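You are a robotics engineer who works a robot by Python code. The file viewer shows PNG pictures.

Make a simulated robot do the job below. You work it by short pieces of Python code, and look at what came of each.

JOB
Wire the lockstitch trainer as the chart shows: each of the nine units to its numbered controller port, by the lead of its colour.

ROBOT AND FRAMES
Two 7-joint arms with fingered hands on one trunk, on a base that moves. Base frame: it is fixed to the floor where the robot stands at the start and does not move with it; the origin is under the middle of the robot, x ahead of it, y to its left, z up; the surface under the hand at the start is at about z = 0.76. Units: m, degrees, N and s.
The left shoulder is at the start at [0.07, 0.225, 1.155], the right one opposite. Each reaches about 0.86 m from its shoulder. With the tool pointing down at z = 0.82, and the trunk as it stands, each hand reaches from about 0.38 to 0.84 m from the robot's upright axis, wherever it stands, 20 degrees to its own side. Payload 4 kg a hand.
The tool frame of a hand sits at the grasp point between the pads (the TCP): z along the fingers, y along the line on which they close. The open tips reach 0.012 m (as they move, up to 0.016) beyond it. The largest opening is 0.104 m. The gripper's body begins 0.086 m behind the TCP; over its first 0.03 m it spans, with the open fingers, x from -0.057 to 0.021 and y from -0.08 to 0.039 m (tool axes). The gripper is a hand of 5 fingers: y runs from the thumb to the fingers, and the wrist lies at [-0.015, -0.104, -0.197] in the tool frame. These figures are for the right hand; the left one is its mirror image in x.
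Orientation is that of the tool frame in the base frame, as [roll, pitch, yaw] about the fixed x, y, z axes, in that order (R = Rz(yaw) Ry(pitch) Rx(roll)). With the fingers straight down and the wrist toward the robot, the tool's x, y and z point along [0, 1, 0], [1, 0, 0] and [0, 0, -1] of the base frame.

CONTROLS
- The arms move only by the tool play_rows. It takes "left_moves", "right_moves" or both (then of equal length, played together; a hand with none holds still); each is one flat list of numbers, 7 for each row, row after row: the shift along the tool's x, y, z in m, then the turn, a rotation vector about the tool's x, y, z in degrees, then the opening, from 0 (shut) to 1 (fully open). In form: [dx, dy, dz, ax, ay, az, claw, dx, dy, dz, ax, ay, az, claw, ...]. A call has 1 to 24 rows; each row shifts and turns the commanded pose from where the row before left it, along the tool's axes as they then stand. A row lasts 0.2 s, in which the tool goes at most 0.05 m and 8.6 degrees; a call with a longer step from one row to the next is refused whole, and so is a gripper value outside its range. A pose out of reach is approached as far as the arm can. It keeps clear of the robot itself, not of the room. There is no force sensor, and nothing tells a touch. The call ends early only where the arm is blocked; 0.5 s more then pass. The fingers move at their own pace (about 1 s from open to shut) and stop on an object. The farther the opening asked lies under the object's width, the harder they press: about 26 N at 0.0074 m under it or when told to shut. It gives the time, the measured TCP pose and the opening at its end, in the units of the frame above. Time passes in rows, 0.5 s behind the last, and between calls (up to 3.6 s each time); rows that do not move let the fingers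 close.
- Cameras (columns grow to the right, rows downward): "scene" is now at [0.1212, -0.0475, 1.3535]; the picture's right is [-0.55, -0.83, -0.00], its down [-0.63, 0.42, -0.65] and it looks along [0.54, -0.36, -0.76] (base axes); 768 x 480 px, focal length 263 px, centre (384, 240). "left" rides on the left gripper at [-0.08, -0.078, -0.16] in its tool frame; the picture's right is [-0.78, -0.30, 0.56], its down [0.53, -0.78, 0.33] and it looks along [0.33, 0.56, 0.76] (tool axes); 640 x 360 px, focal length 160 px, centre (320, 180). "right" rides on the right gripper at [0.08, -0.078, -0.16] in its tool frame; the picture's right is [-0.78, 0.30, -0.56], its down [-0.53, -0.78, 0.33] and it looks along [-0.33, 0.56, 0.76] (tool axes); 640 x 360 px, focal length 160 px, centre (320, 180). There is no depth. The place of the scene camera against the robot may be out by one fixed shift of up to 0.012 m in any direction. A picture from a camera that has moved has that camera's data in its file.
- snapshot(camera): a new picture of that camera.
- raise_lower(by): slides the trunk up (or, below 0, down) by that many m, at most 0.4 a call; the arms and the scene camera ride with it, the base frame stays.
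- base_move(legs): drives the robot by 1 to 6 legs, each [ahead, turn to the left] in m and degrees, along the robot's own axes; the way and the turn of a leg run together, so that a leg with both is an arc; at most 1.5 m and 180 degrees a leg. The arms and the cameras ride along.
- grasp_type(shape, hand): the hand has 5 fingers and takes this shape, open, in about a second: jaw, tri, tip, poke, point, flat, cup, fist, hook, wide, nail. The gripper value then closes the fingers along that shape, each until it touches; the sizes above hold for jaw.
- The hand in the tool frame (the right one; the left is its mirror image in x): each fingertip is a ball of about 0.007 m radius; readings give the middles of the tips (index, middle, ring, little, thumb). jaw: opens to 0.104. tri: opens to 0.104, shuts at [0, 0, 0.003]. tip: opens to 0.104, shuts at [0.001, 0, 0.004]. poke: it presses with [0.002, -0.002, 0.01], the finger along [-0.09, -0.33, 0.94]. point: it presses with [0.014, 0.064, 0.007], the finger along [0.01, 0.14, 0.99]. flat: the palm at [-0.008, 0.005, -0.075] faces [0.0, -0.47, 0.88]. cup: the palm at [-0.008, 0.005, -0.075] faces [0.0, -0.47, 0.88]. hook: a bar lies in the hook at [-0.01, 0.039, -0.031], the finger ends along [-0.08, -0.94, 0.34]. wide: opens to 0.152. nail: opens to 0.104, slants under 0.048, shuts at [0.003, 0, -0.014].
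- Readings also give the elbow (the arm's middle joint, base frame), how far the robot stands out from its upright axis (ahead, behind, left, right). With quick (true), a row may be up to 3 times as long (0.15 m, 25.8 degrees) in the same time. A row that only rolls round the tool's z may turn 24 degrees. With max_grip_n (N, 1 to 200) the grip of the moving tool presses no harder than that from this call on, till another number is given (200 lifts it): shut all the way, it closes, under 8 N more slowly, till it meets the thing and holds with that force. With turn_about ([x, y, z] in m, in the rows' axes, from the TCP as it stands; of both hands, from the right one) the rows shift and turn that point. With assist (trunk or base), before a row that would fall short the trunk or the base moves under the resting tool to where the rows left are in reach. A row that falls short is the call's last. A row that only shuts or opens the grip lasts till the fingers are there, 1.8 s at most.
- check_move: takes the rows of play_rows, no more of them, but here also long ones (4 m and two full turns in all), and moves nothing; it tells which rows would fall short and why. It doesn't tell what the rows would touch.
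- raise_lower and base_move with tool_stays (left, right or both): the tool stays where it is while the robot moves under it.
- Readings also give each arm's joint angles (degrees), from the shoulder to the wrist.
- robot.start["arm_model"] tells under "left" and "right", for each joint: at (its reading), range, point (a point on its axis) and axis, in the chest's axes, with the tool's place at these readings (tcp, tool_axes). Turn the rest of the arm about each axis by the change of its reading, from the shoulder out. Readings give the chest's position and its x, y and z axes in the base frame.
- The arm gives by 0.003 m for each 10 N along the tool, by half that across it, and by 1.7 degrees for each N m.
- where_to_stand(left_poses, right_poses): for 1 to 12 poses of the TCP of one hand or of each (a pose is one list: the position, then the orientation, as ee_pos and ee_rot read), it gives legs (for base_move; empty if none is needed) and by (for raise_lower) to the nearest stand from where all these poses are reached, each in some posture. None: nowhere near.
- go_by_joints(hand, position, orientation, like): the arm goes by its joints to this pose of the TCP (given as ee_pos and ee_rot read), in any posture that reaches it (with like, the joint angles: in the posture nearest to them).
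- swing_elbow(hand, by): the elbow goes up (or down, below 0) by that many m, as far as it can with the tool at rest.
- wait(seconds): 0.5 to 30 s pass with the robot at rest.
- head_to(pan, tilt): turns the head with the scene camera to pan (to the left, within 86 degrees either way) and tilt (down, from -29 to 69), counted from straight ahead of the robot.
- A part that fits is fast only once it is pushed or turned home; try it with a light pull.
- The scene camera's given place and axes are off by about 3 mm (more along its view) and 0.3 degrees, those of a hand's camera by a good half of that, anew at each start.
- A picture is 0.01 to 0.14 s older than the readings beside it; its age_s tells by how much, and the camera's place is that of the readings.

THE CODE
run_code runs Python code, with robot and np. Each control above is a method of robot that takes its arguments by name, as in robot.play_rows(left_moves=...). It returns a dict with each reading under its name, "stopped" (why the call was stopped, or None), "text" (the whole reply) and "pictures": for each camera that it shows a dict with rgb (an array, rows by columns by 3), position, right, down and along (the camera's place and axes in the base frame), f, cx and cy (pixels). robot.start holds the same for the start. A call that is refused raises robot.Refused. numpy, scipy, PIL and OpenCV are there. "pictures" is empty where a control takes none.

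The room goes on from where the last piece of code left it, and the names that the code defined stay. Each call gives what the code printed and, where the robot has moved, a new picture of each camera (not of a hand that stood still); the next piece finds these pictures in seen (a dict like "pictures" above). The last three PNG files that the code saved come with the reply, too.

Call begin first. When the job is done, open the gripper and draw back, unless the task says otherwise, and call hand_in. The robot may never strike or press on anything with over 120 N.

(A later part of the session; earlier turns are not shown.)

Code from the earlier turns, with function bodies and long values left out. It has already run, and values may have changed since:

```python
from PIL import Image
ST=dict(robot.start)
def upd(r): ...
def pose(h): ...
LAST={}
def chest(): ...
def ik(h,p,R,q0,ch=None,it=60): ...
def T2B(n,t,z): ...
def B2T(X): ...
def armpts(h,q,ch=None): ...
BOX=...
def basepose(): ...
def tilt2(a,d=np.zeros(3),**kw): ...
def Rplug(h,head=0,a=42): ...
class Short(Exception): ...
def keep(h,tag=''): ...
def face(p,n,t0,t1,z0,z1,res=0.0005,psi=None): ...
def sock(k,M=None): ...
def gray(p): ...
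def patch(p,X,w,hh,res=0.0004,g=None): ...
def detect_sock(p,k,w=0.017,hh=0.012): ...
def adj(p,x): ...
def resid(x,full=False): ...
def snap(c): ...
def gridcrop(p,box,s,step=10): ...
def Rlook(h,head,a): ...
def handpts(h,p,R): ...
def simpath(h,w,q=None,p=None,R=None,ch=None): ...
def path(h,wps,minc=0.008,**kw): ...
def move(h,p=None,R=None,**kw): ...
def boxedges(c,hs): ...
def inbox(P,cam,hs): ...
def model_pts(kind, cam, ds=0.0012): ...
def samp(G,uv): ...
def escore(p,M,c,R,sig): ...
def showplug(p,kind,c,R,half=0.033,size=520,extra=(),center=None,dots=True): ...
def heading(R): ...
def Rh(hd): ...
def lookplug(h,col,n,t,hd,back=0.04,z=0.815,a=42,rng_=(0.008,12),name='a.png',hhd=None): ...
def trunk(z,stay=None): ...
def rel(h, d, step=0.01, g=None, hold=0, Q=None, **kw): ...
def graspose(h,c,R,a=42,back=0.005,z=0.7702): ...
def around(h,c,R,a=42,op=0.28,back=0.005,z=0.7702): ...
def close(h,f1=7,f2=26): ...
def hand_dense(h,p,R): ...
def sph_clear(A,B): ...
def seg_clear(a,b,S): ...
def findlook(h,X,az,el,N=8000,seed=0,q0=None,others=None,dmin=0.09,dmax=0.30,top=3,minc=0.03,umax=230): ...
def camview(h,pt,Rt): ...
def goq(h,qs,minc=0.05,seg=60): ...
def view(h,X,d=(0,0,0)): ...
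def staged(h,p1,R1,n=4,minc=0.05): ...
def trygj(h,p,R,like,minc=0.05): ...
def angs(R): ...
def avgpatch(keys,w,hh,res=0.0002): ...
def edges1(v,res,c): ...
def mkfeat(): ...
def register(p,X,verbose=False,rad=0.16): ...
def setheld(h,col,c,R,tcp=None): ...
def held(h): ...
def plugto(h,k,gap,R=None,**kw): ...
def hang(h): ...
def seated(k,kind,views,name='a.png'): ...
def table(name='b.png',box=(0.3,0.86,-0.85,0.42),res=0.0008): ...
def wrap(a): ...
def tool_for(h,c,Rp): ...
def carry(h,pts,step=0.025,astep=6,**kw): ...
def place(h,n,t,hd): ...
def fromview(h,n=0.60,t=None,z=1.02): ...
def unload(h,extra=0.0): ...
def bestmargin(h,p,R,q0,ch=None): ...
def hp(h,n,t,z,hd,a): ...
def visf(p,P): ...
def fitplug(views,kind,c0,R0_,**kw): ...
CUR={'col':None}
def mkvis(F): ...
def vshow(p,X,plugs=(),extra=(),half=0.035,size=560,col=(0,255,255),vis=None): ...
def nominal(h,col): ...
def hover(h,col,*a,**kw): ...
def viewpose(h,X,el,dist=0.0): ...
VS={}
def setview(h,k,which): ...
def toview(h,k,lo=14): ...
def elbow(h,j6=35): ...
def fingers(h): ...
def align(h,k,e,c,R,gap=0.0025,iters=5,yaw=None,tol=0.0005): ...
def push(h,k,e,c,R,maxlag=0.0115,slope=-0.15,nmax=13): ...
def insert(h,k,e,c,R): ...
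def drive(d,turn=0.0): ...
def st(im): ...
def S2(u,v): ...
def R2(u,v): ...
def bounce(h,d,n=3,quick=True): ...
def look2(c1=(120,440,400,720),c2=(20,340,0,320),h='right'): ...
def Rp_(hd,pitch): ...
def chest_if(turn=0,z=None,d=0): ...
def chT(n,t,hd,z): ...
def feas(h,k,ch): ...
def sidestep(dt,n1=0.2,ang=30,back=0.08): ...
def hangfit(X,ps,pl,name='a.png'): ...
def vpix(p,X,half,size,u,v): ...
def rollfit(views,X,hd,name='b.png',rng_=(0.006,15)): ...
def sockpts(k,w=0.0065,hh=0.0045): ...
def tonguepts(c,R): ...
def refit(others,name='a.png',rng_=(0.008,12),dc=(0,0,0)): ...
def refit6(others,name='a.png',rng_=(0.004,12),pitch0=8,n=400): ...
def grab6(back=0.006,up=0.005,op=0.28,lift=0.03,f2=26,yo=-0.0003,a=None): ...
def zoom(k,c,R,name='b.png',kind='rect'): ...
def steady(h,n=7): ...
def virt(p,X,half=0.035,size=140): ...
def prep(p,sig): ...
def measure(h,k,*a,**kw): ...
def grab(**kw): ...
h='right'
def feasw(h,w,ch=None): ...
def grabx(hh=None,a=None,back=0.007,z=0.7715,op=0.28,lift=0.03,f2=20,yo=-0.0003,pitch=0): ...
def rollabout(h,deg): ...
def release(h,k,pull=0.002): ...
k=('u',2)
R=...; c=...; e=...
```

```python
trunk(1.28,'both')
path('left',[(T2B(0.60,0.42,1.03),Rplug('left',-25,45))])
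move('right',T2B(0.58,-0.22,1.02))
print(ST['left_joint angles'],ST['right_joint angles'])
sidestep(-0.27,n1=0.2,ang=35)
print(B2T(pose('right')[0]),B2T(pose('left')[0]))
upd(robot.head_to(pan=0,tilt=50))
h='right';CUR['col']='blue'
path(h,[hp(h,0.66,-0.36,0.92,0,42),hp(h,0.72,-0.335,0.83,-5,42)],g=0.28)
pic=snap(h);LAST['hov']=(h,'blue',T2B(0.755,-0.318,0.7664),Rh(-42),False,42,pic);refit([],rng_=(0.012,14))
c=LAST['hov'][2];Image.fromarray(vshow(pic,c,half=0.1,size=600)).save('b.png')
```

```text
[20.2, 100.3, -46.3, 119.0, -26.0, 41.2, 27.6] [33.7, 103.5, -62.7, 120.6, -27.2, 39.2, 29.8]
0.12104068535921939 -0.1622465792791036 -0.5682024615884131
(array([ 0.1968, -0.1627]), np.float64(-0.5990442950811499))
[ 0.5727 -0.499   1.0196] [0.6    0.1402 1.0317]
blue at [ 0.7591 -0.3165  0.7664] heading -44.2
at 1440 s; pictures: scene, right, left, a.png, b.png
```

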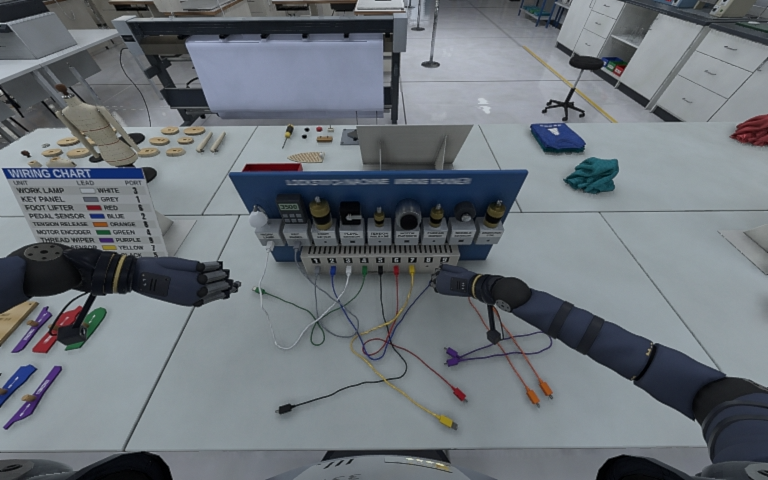

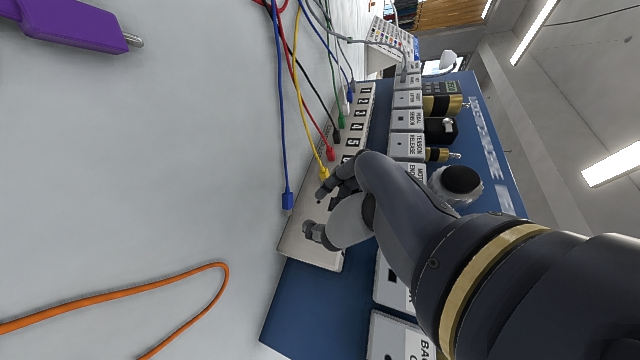

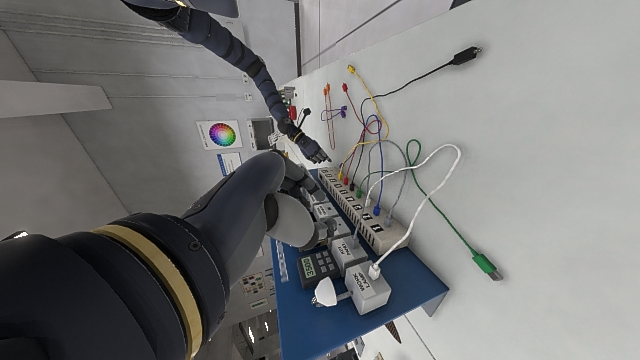

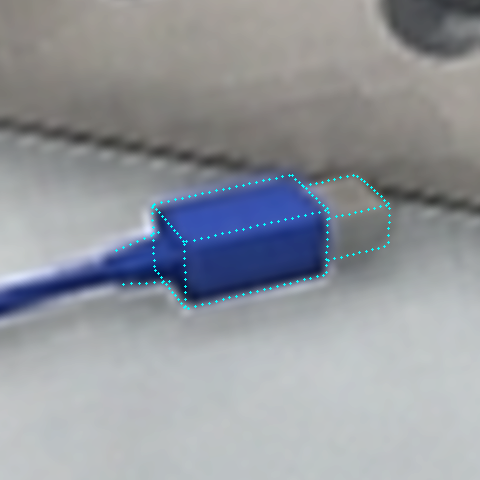

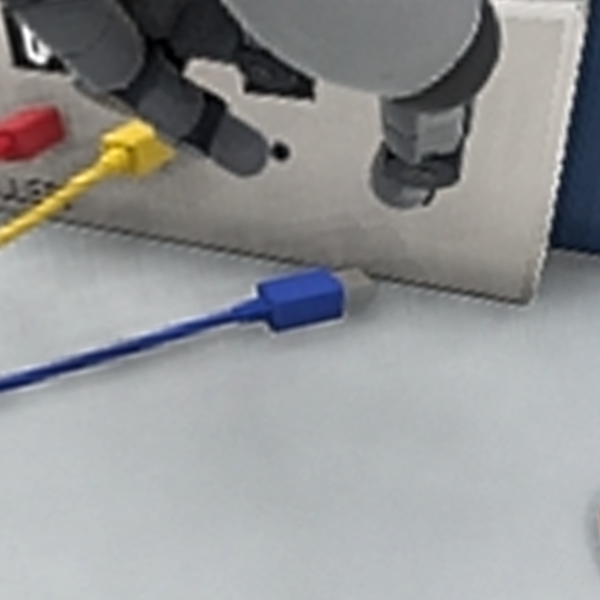

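```python
c,Rp=LAST['hov'][2:4]
def boxd(P,lo,hi):
    X=B2T(P[:,:3]);return (np.linalg.norm(np.maximum(np.maximum(np.array(lo)-X,X-np.array(hi)),0),axis=1)-P[:,3]).min()
for hh in(-5,-15,-25):
  for a in(42,50):
    Rt=Rplug(h,hh,a);p_=np.r_[(c-Rp[:,0]*0.006)[:2],0.7715]
    Hd=hand_dense(h,p_,Rt)
    q,e_,m,res=simpath(h,[(p_,Rt)])
    print(hh,a,'face',round(boxd(Hd,[0.788,-0.4,0.76],[0.9,0.1,0.86]),4),'yellow',round(boxd(Hd,[0.753,-0.258,0.798],[0.79,-0.244,0.812]),4),round(e_,3),round(m),round(res['table'],3))
```

```text
-5 42 face 0.0164 yellow 0.0085 0.0 30 0.027
-5 50 face 0.0164 yellow 0.0119 0.0 21 0.023
-15 42 face 0.013 yellow -0.0002 0.0 12 0.027
-15 50 face 0.013 yellow 0.0029 0.0 2 0.023
-25 42 face 0.0097 yellow -0.0082 0.012 2 0.027
-25 50 face 0.0097 yellow -0.0061 0.006 2 0.023
at 1440 s; pictures: none, as the robot has not moved
```

```python
grabx(hh=-9,back=0.0035,op=0.29,lift=0.004,f2=18)
rel(h,T2B(-0.03,0,0.015),step=0.008);p1=snap(h);c1,R1=held(h)
Image.fromarray(vshow(p1,c1,[('rect',c1,R1)],size=500)).save('b.png');print(ST['right_grip_width'],ST['right_fingertips'][0],ST['right_fingertips'][4])
```

```text
around err mm [ 1.1 -0.7  0.7] [25.3, 37.4, -58.2, 85.4, -138.4, 19.1, 125.6]
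closed 0.0128 0.0105 [0.0018, 0.0093, 0.0047] [-0.001, -0.0155, 0.0021]
w 0.0104
0.0104 [0.0019, 0.0101, 0.0044] [0.0014, -0.0129, 0.0018]
at 1448 s; pictures: scene, right, a.png, b.png
```

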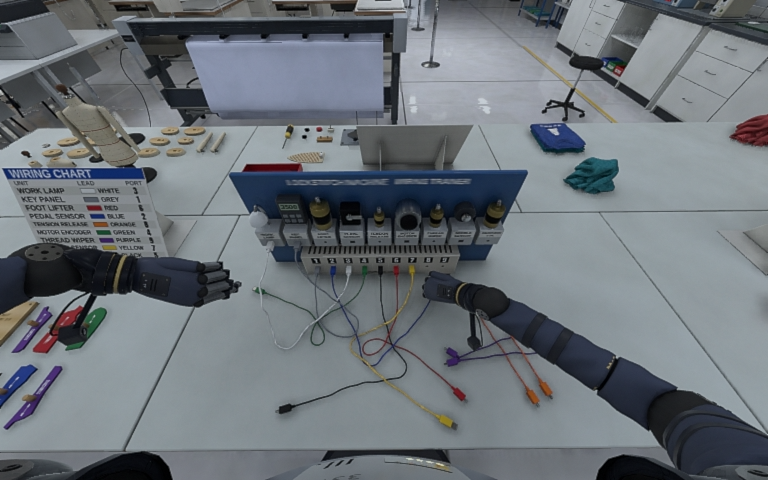

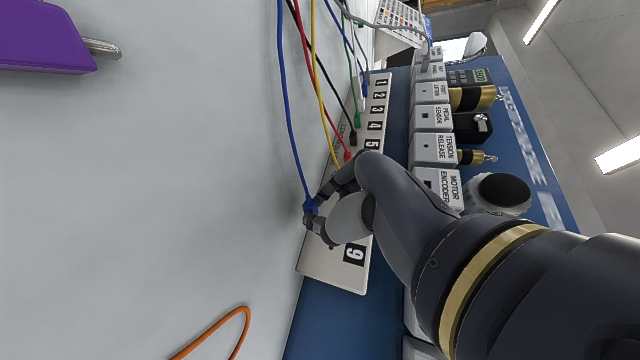

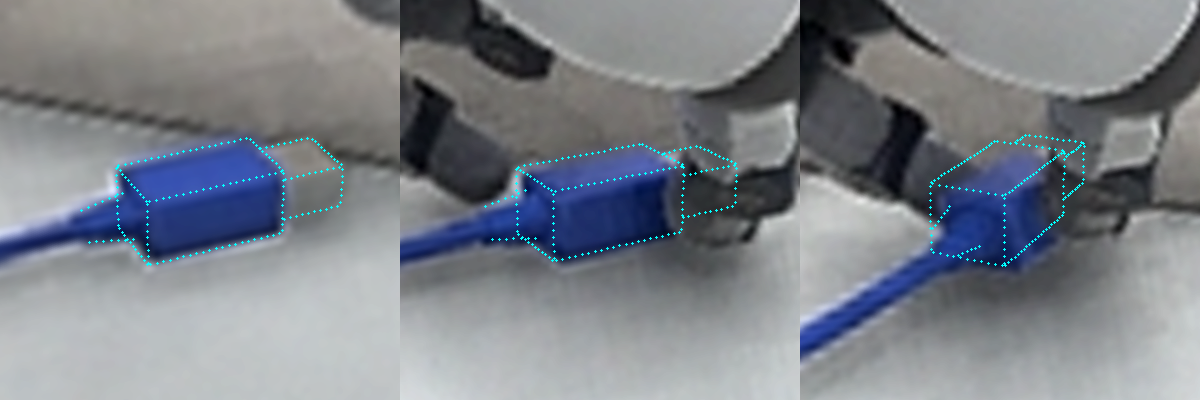

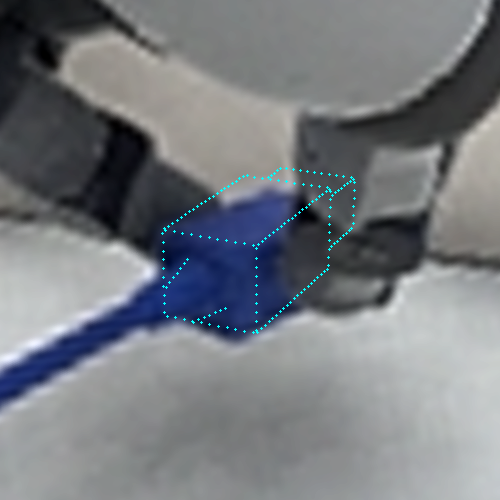

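```python
k=('u',4)
carry(h,[(0.68,-0.30,0.85,0),(0.66,-0.16,0.91,5),(0.70,-0.081,0.925,5)],step=0.018,astep=5);elbow(h)
plugto(h,k,0.014,step=0.012,minc=0.002,R=Rh(5))
VS['lo']=(16,0.0);VS['hi']=(44,0.05)
pv,Rv=viewpose('left',sock(k)+T2B(-0.013,0,0),*VS['lo'])
path('left',[(pv+T2B(-0.06,0.10,0.02),Rv)]);setview('left',k,'lo');print(ST['left_joint angles'],ST['right_joint angles'])
e,c,R=measure(h,k,name='a.png',both=True,verbose=True,rng_=(0.004,14),prior=8);print(ST['right_grip_width'],ST['right_fingertips'][0],ST['right_fingertips'][4])
```

```text
[39.9, 54.0, -58.7, 90.6, -1.3, 60.6, -39.2] [37.5, 13.8, -57.9, 96.3, -147.1, 51.1, 131.7]
reg n 73 med|r| 0.24 shift mm [-0.  -0.7  0.1] rot [-0.4 -0.1 -0.1]
reg n 83 med|r| 0.15 shift mm [-0.2  0.3  0.1] rot [-0.  -0.1  0.1]
reg n 329 med|r| 0.12 shift mm [-0.4  0.4 -0.8] rot [0.1 0.1 0.5]
blue ('u', 4) tip [-16.4  -5.9  -1.3] ypr [-4.4  0.9 -0.9] hand [ 5.1 -0.1  0. ] tool [ 4.8 -2.3  4.7] j6 51.1
0.0102 [0.0022, 0.0097, 0.0041] [0.0014, -0.0129, 0.0018]
at 1460 s; pictures: scene, right, left, a.png
```

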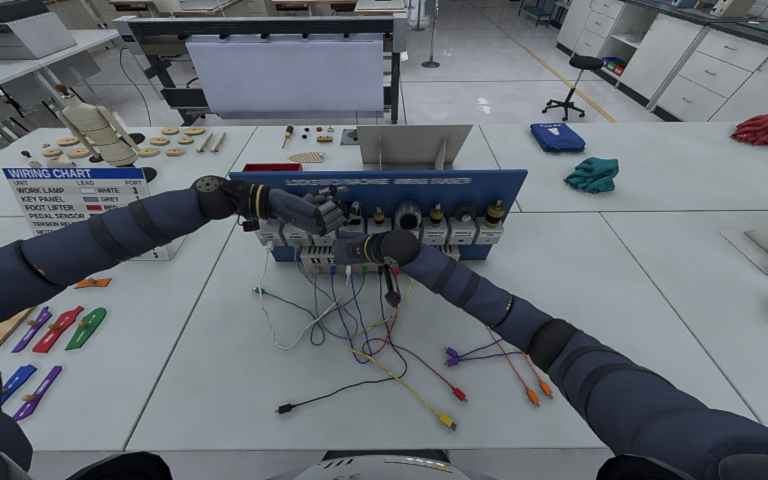

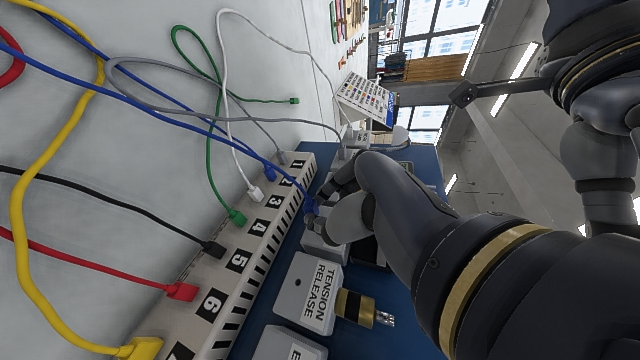

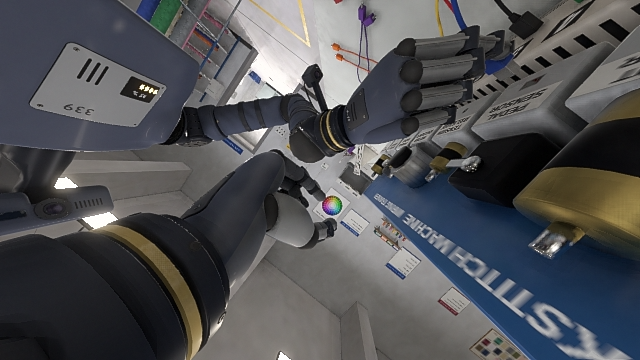

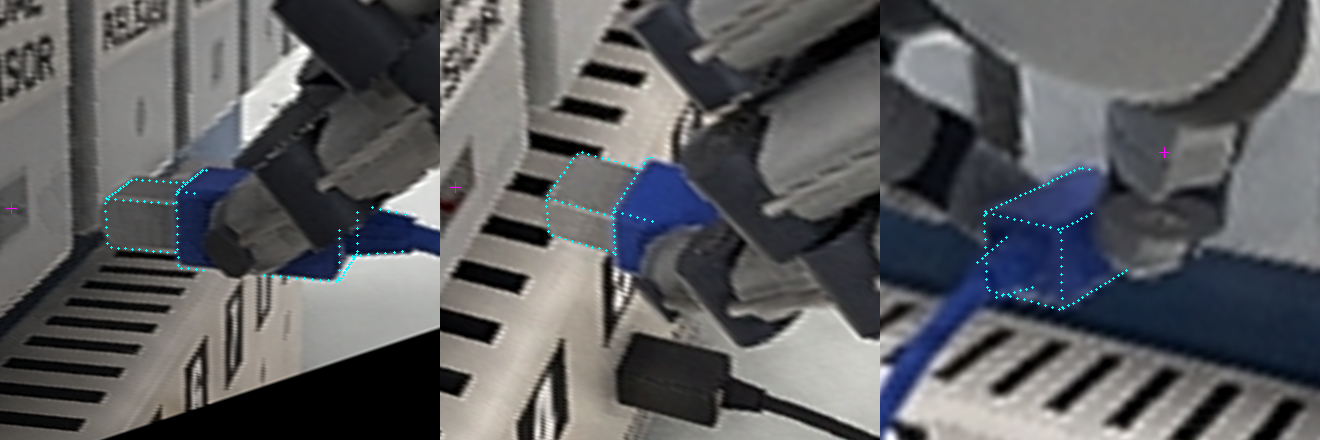

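```python
e,c,R=align(h,k,e,c,R,gap=0.003,iters=4)
zoom(k,c,R,'c.png')
V=LAST['m'][0];Xq=sock(k)+T2B(-0.03,0,0.04)
Image.fromarray(np.hstack([vshow(p,Xq,half=0.07,size=600) for p in V[:2]])).save('b.png')
```

```text
blue ('u', 4) tip [-3.2 -0.2 -0. ] ypr [-0.5 -0.5  0.6] hand [ 9.3 -0.9  0.6] tool [ 4.8 -2.8  3.9] j6 47.0
at 1463 s; pictures: scene, right, left, a.png, c.png, b.png
```

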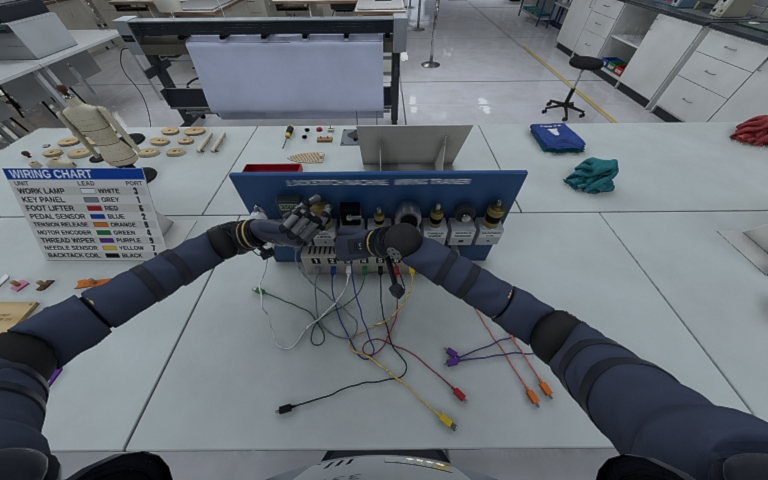

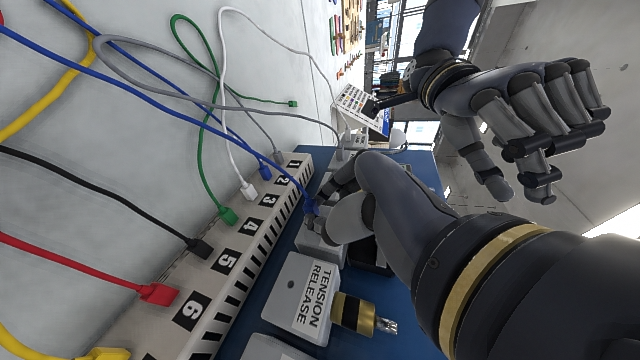

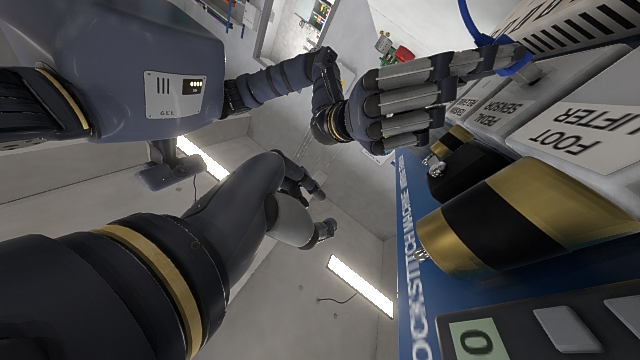

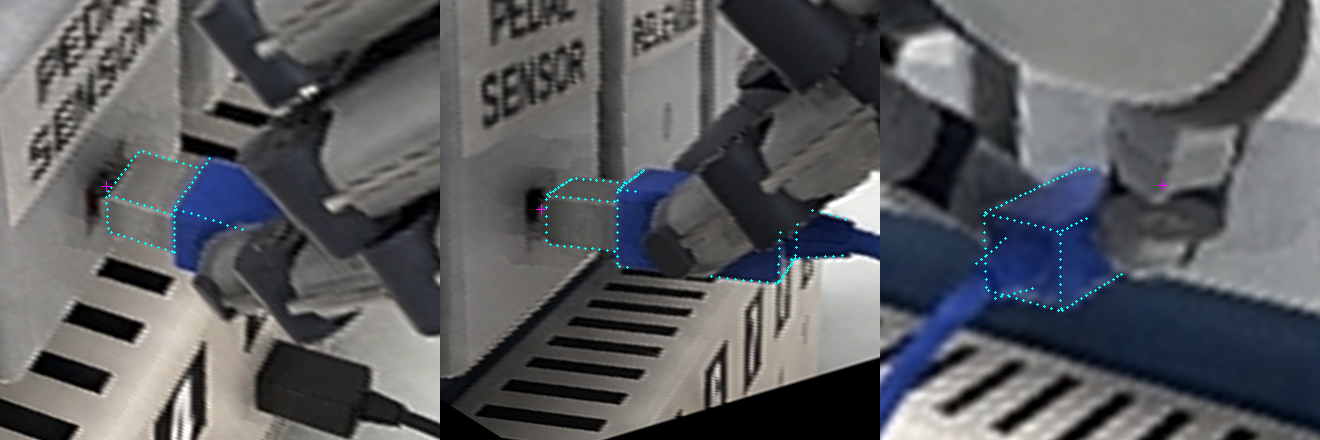

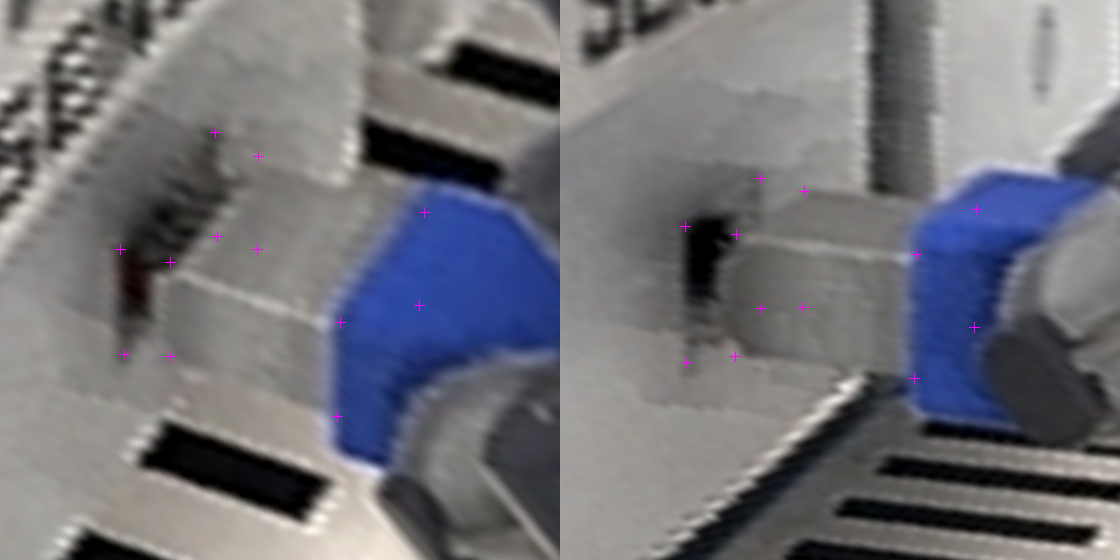

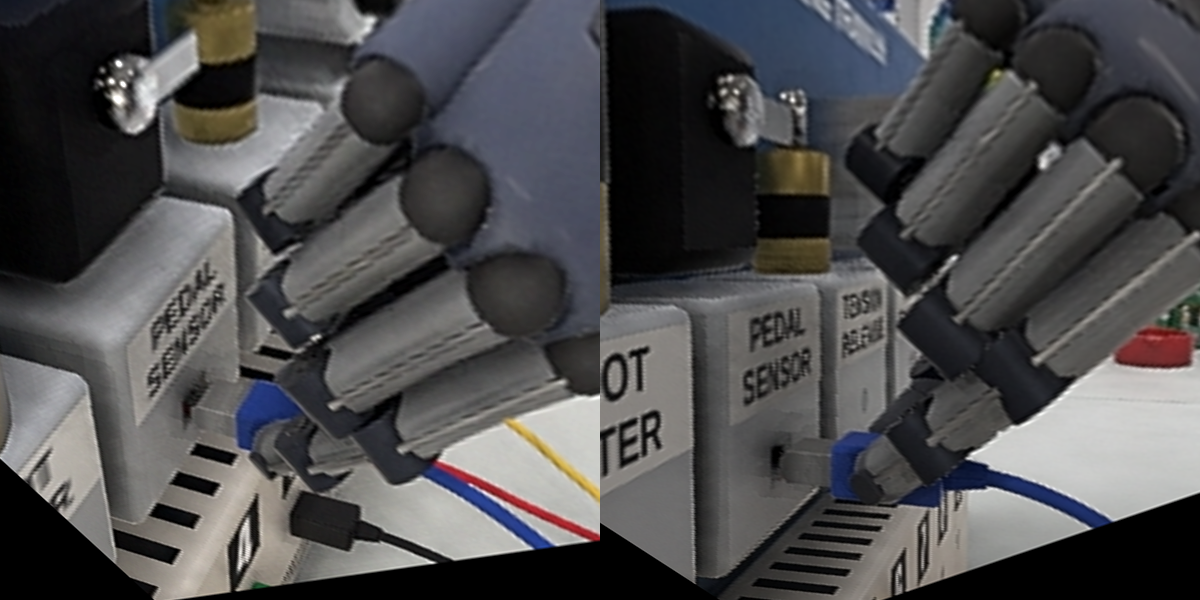

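```python
e,c,R,ok=push(h,k,e,c,R);print(ok,ST['right_grip_width'],ST['right_fingertips'][0],ST['right_fingertips'][4])
if ok: release(h,k)
```

```text
cmd 2.5 depth 1.4 rear [-0.2 -0.8] [-2.   0.3  0.3]
  cmd 5.5 depth 2.4 rear [ 0.  -0.1] [-3.4  0.9  1. ]
  cmd 8.5 depth 4.8 rear [0.2 0.1] [-4.1  1.7  0.1]
  cmd 11.5 depth 5.9 rear [0.5 0.7] [-4.5  0.7  0.2]
  cmd 14.5 depth 6.8 rear [ 0.9 -1.3] [-5.4 -0.7  0.3]
  cmd 17.5 depth 8.1 rear [ 1.8 -1. ] [-5.3 -0.6  1. ]
  cmd 20.5 depth 13.2 rear [ 0.8 -0. ] [-3.3 -0.5  0. ]
  cmd 23.5 depth 12.9 rear [0.3 0.1] [-0.9 -0.1 -0.5]
True 0.0109 [0.0022, 0.0097, 0.0041] [0.0018, -0.0143, 0.0015]
blue ('u', 4) tip [13.   0.1  0.2] ypr [ 0.8 -0.7 -2.6] hand [ 9.1 -0.7  0.8] tool [ 3.1 -2.1  5.8] j6 45.6
('u', 4) seated: gap mm -0.2 [-1.   0.1] [ 2.8 -0.3 -0.2]
at 1477 s; pictures: scene, right, b.png, c.png
```

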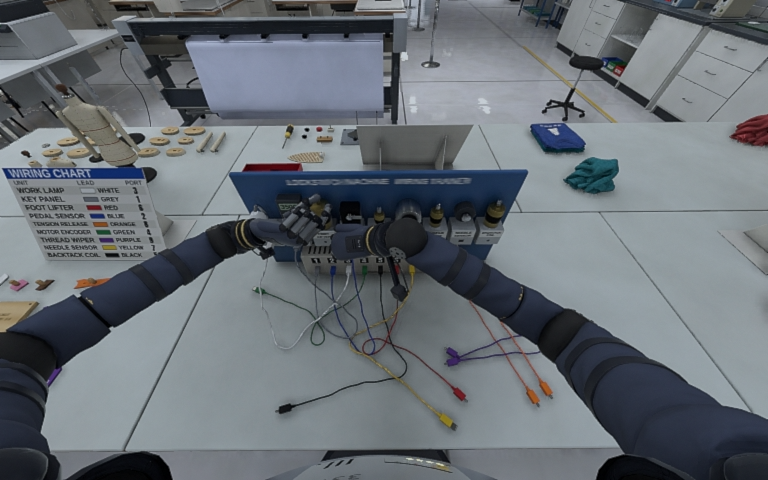

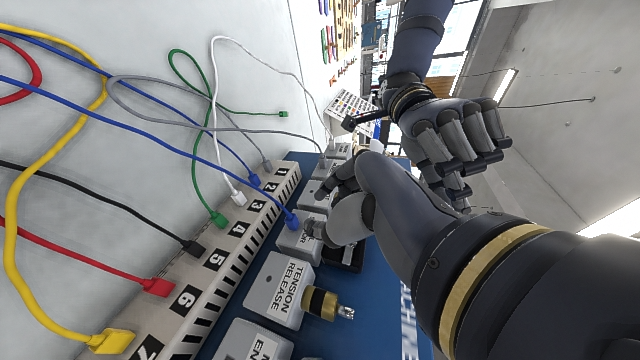

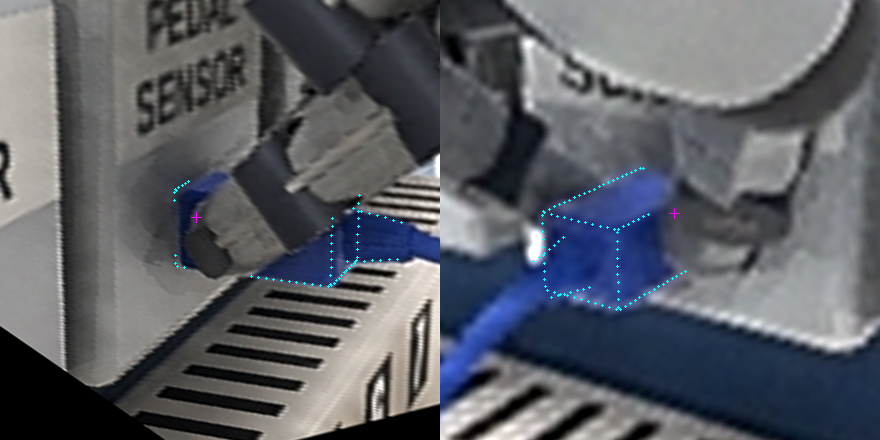

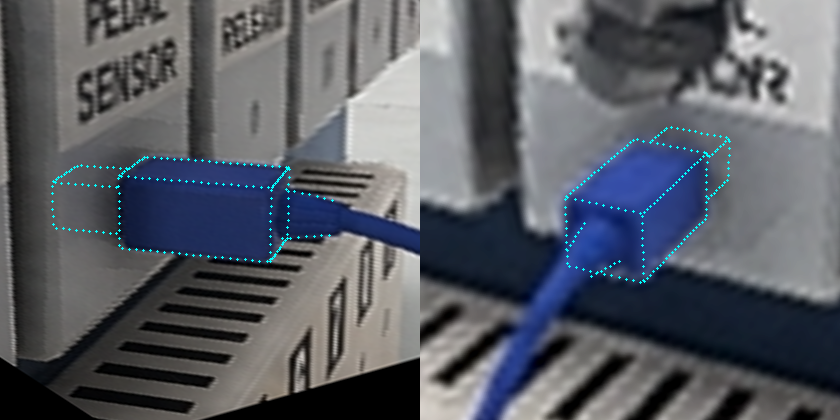

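```python
BOX['w4']=([0.745,-0.091,0.915],[0.79,-0.071,0.935])
move('right',T2B(0.62,-0.2,1.02),Rplug('right',15,42))
pl=snap('left')
move('left',pose('left')[0]+T2B(-0.06,0.15,0.0))
move('right',T2B(0.60,-0.5,1.02),Rplug('right',20,42))
ps=table('b.png',box=(0.3,0.86,-0.7,0.3),res=0.0007);pr=snap('right')
Xq=T2B(0.66,-0.1,0.85)
Image.fromarray(np.hstack([vshow(p,Xq,half=0.15,size=600) for p in(ps,pr)])).save('a.png')
for k_ in(('p',8),('p',9)):
  for v_ in((20,0.01),(30,0.03),(44,0.05)):
    pv,Rv=viewpose('left',sock(k_)+T2B(-0.013,0,0),*v_);Hd=hand_dense('left',pv,Rv);print(k_,v_,[np.round(B2T(x[:3]),3).tolist() for x in Hd[[6,7,8]]])
```

```text
('p', 8) (20, 0.01) [[0.68, -0.119, 0.971], [0.676, -0.048, 0.956], [0.708, -0.091, 0.864]]
('p', 8) (30, 0.03) [[0.673, -0.134, 1.009], [0.67, -0.062, 1.006], [0.701, -0.088, 0.909]]
('p', 8) (44, 0.05) [[0.667, -0.175, 1.056], [0.664, -0.104, 1.071], [0.695, -0.106, 0.97]]
('p', 9) (20, 0.01) [[0.68, -0.167, 0.971], [0.676, -0.096, 0.956], [0.708, -0.139, 0.864]]
('p', 9) (30, 0.03) [[0.673, -0.182, 1.009], [0.67, -0.11, 1.006], [0.701, -0.136, 0.909]]
('p', 9) (44, 0.05) [[0.667, -0.223, 1.056], [0.664, -0.152, 1.071], [0.695, -0.154, 0.97]]
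at 1482 s; pictures: scene, right, left, b.png, a.png
```

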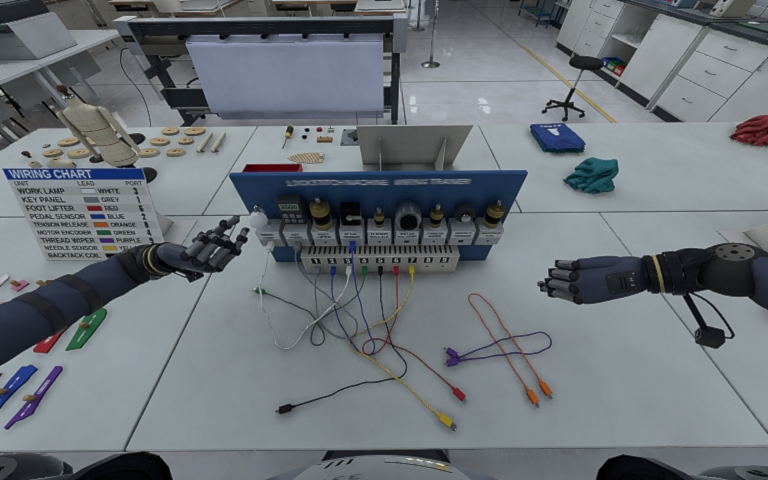

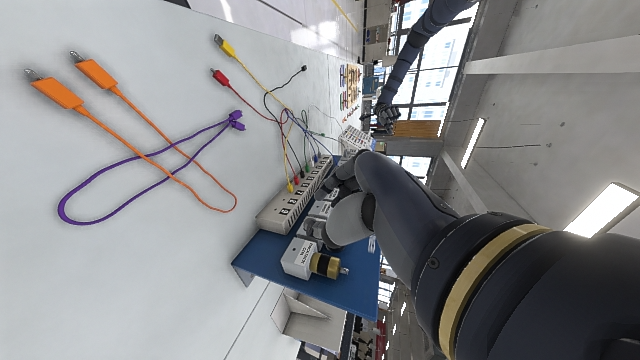

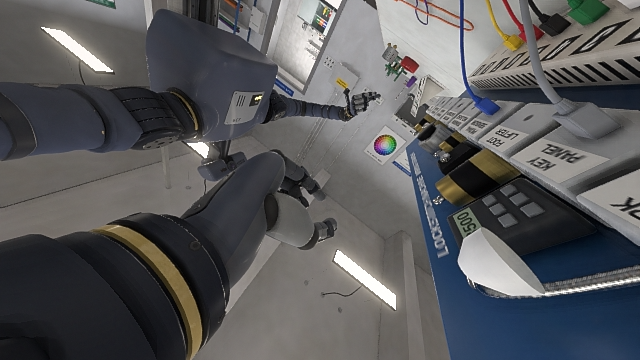

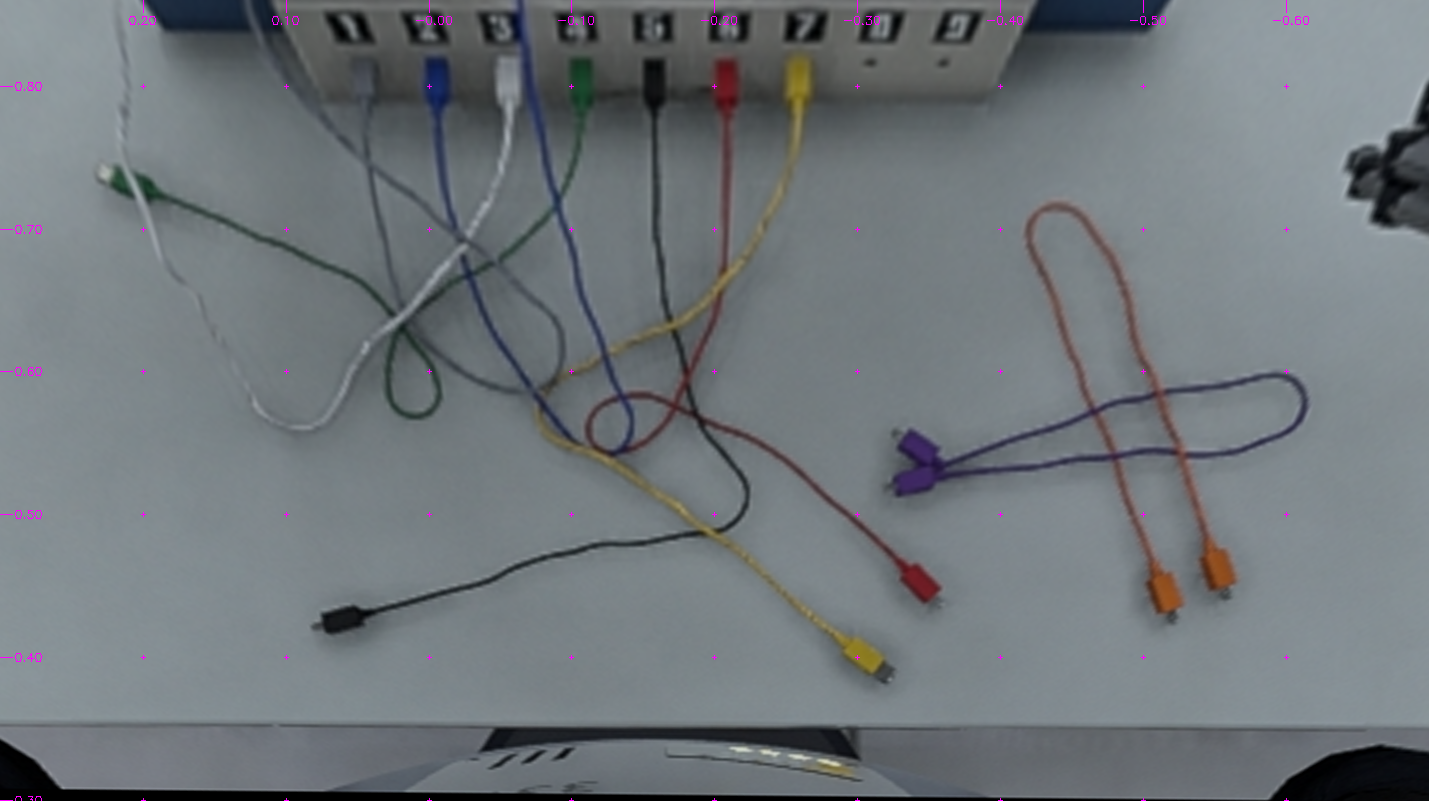

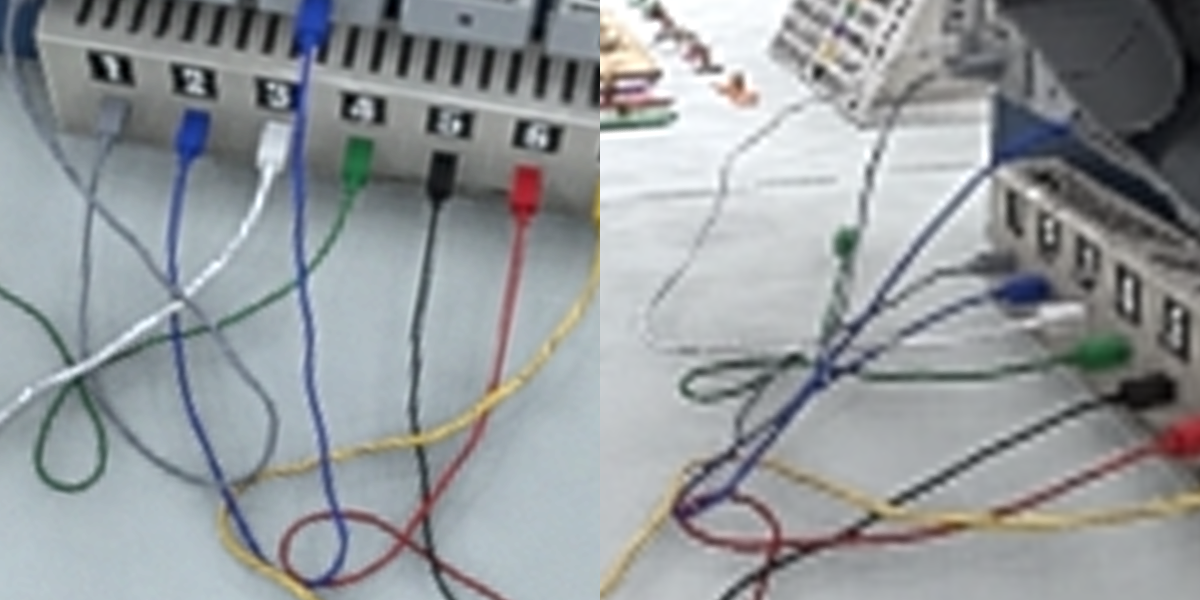

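```python
path('left',[(T2B(0.58,0.15,1.03),Rplug('left',-25,45))])
move('right',T2B(0.58,-0.5,1.02))
sidestep(-0.25,n1=0.13,ang=35)
print(B2T(pose('right')[0]),B2T(pose('left')[0]),ST['left_joint angles'],ST['right_joint angles'])
(n0,t0),hd0=basepose()
for tr in(-25,-35,-45):
  for z in(1.26,1.32):
    ch=chT(n0,t0,tr,z);q,e_=ik('left',*hp('left',0.465,-0.552,0.772,-170,42),np.array([50,10,-85,70,-80,95,10.]),ch,it=100);print(tr,z,np.round(q),round(e_,3))
```

```text
0.12038154822456361 -0.40664669290067645 1.9473278822416304
(array([ 0.133 , -0.4052]), np.float64(-0.02425301844997918))
[ 0.5202 -0.7375  1.019 ] [ 0.5097 -0.0881  1.0293] [15.9, 107.1, -48.0, 121.6, -14.9, 39.5, 15.6] [20.8, 104.1, -50.7, 119.1, -22.3, 39.6, 26.1]
-25 1.26 [ 55.  -1. -92.  45. -84. 109. -19.] 0.0
-25 1.32 [ 50. -18. -96.   7. -89. 105. -41.] 0.001
-35 1.26 [ 53.  15. -88.  60. -81. 105. -12.] 0.0
-35 1.32 [ 49.   7. -90.  43. -85. 101. -22.] 0.0
-45 1.26 [ 49.  29. -85.  72. -79. 100.  -7.] 0.0
-45 1.32 [ 46.  23. -87.  58. -82.  97. -16.] 0.0
at 1497 s; pictures: scene, right, left
```

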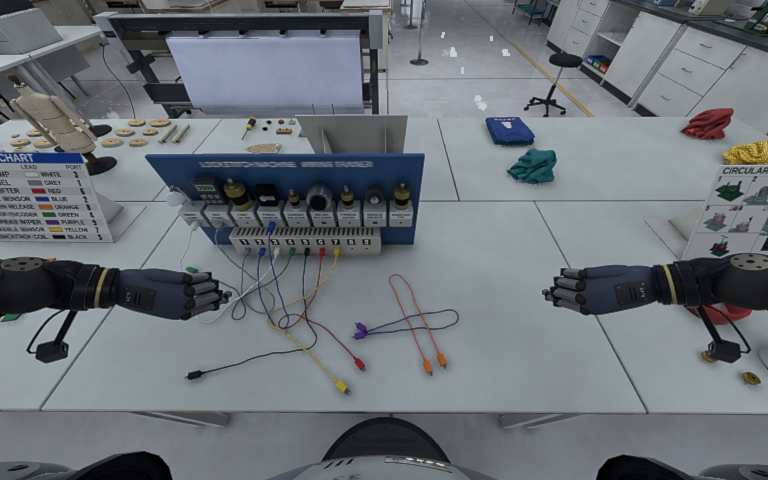

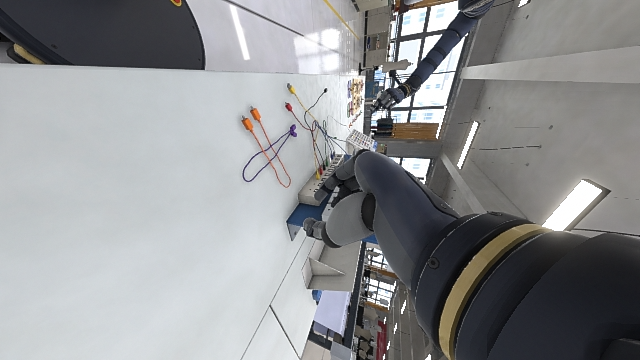

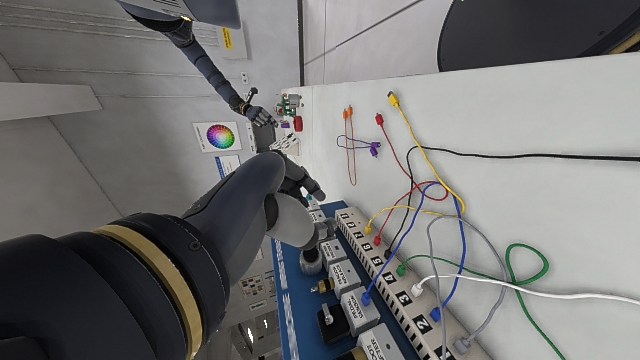

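```python
h='left'
path(h,[hp(h,0.50,-0.28,0.96,-60,42)]);print(ST['left_joint angles'])
A=armpts(h,ST['left_joint angles']);c0,_=chest();print('max radius',(np.linalg.norm(A[:,:2]-c0[:2],axis=1)+A[:,3]).max())
drive(0,-40)
print(B2T(pose('left')[0]),B2T(pose('right')[0]))
w=[hp(h,0.47,-0.52,0.92,-140,42),hp(h,0.44,-0.557,0.875,-170,42),hp(h,0.44,-0.557,0.815,-170,42),hp(h,0.467,-0.552,0.772,-170,42)]
if feasw(h,w):
    path(h,w[:1]);hover(h,'orange',0.46,-0.551,-168,fwd=0.025)
```

```text
left at T [ 0.495  -0.2804  0.9608] err mm [-5.  -0.4  0.8] deg 0.3 w 0.026 q [24.9, 55.5, -40.8, 117.6, -73.7, 72.0, 54.8]
[24.9, 55.5, -40.8, 117.6, -73.7, 72.0, 54.8]
max radius 0.5724293713189936
(array([ 0.1296, -0.4048]), np.float64(-40.44274926062861))
[ 0.4893 -0.5483  0.9609] [ 0.2094 -0.9093  1.021 ]
[ 44.  20. -76.  63. -90. 108. -11.] 0.0 2 {'table': 0.028}
orange at [ 0.4593 -0.5468  0.7664] heading -161.3 q [49.8, 24.5, -83.5, 76.2, -79.0, 102.2, 0.3]
at 1504 s; pictures: scene, right, left, a.png
```

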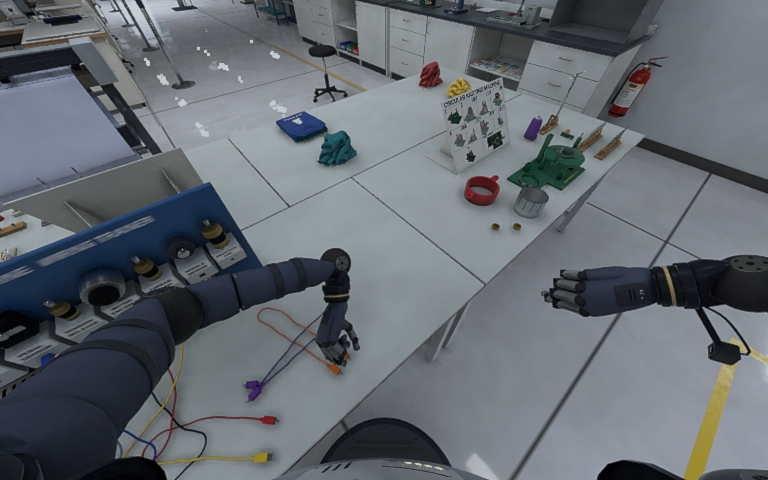

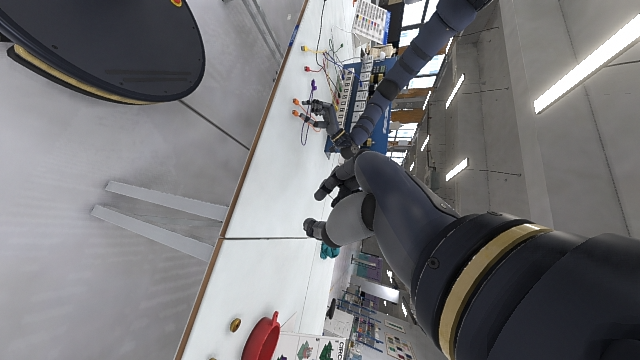

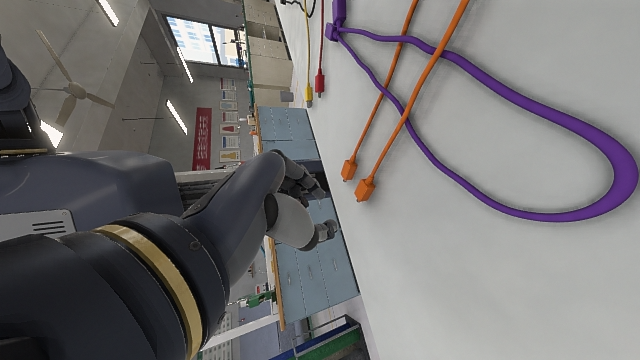

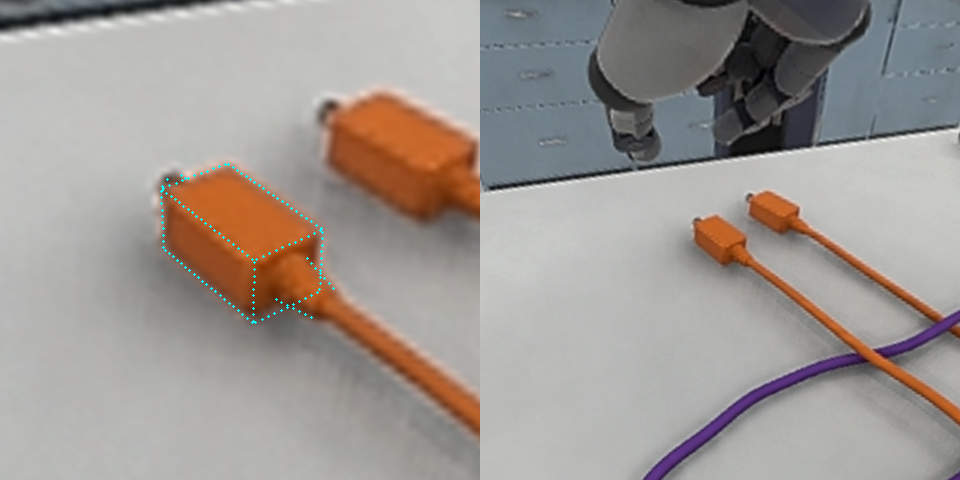

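```python
grabx(op=0.25,back=0.0065,f2=20)
Image.open('a.png').save('c.png')
carry(h,[(0.48,-0.56,0.85,-150),(0.55,-0.58,0.90,-110),(0.62,-0.55,0.90,-65)],step=0.018,astep=5)
print(ST['left_joint angles'])
def drive_stay(legs,stay):
    upd(robot.base_move(legs=legs,tool_stays=stay));print(basepose())
(n0,t0),hd0=basepose();ch=chT(0.2,t0,0,ST['chest position'][2]);q,e_=ik(h,*pose(h),np.array(ST['left_joint angles']),ch,it=100);print(np.round(q),e_)
```

```text
around err mm [ 0.7 -0.1  0.3] [47.0, 25.8, -82.7, 67.1, -79.4, 98.5, -6.1]
closed 0.0124 0.01 [-0.001, 0.0106, 0.0041] [-0.0006, -0.0148, 0.0027]
w 0.01
[35.2, 68.2, -64.0, 107.5, -63.8, 34.5, 55.5]
[ 52.  16. -78.  87. -81.  54.  62.] 8.02344787117512e-05
at 1515 s; pictures: scene, left, a.png, c.png
```

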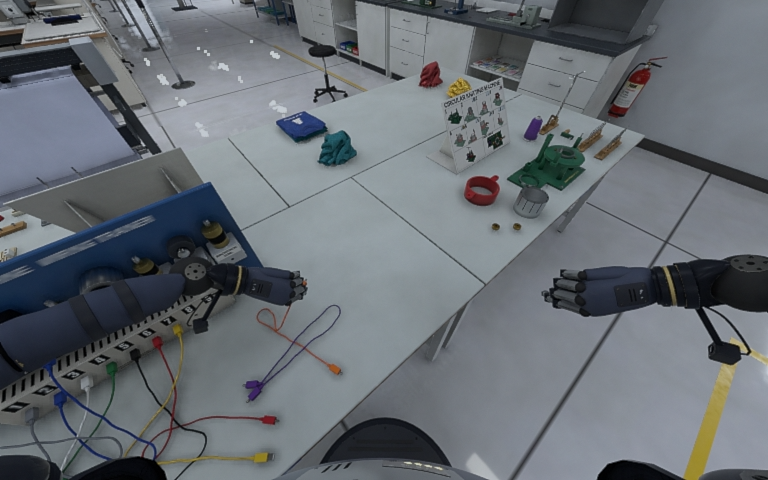

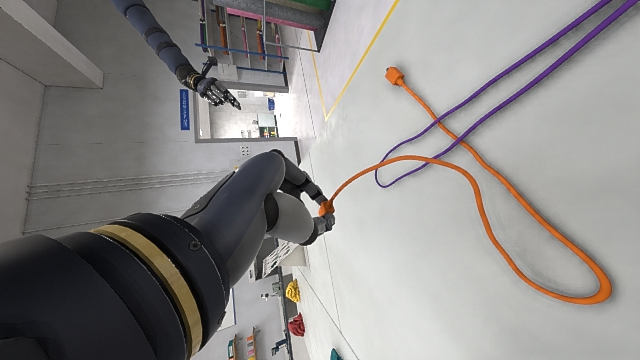

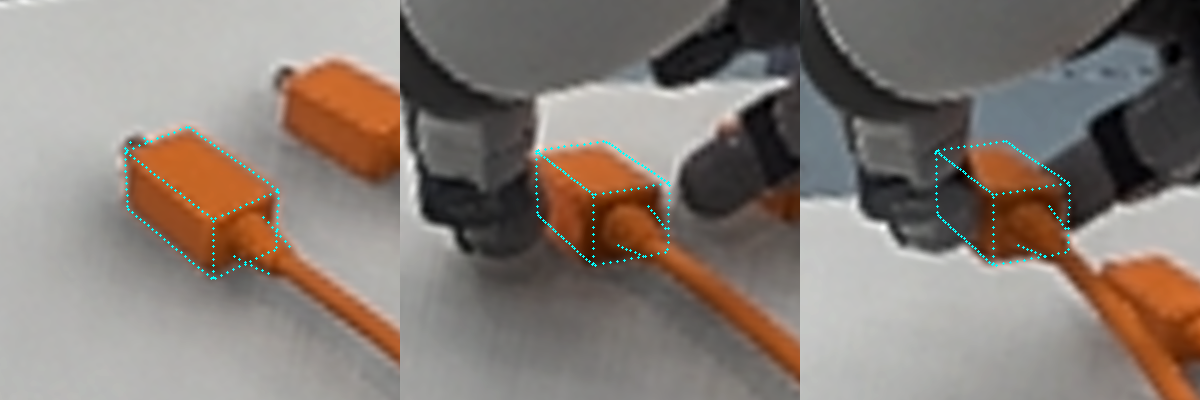

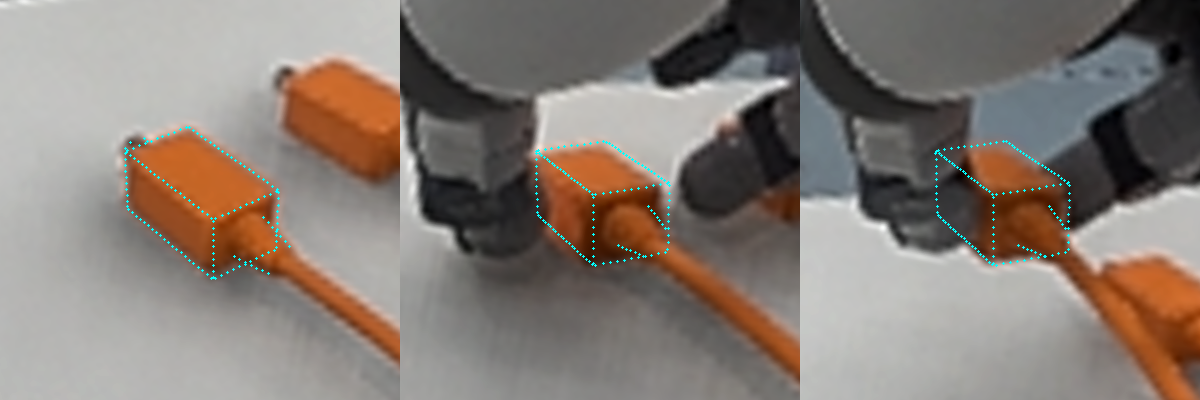

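```python
drive_stay([[0,-hd0],[0.2-n0,0]],'left');print(B2T(pose(h)[0]),ST['left_joint angles'])
k=('p',8)
carry(h,[(0.66,-0.45,0.88,-30),(0.70,-0.32,0.84,0)],step=0.018,astep=5)
trunk(1.24,'both');elbow(h)
plugto(h,k,0.010,step=0.012,minc=0.002)
VS['lo']=(14,0.0);VS['hi']=(44,0.05)
pv,Rv=viewpose('right',sock(k)+T2B(-0.013,0,0),*VS['lo'])
w=[(pv+T2B(-0.05,-0.12,0.02),Rv)];feasw('right',w+[(pv,Rv)]);print(ST['right_joint angles'])
```

```text
(array([ 0.1986, -0.4067]), np.float64(-0.2807968381558936))
[ 0.6156 -0.5458  0.9032] [53.5, 16.3, -79.8, 87.3, -79.7, 52.9, 62.4]
[ 37.  26. -64.  78.  -9.  50. -49.] 0.0 22 {'table': 0.05, 'trainer': 0.039}
[21.9, 108.3, -47.3, 120.7, -20.1, 42.2, 29.1]
at 1530 s; pictures: scene, right, left
```

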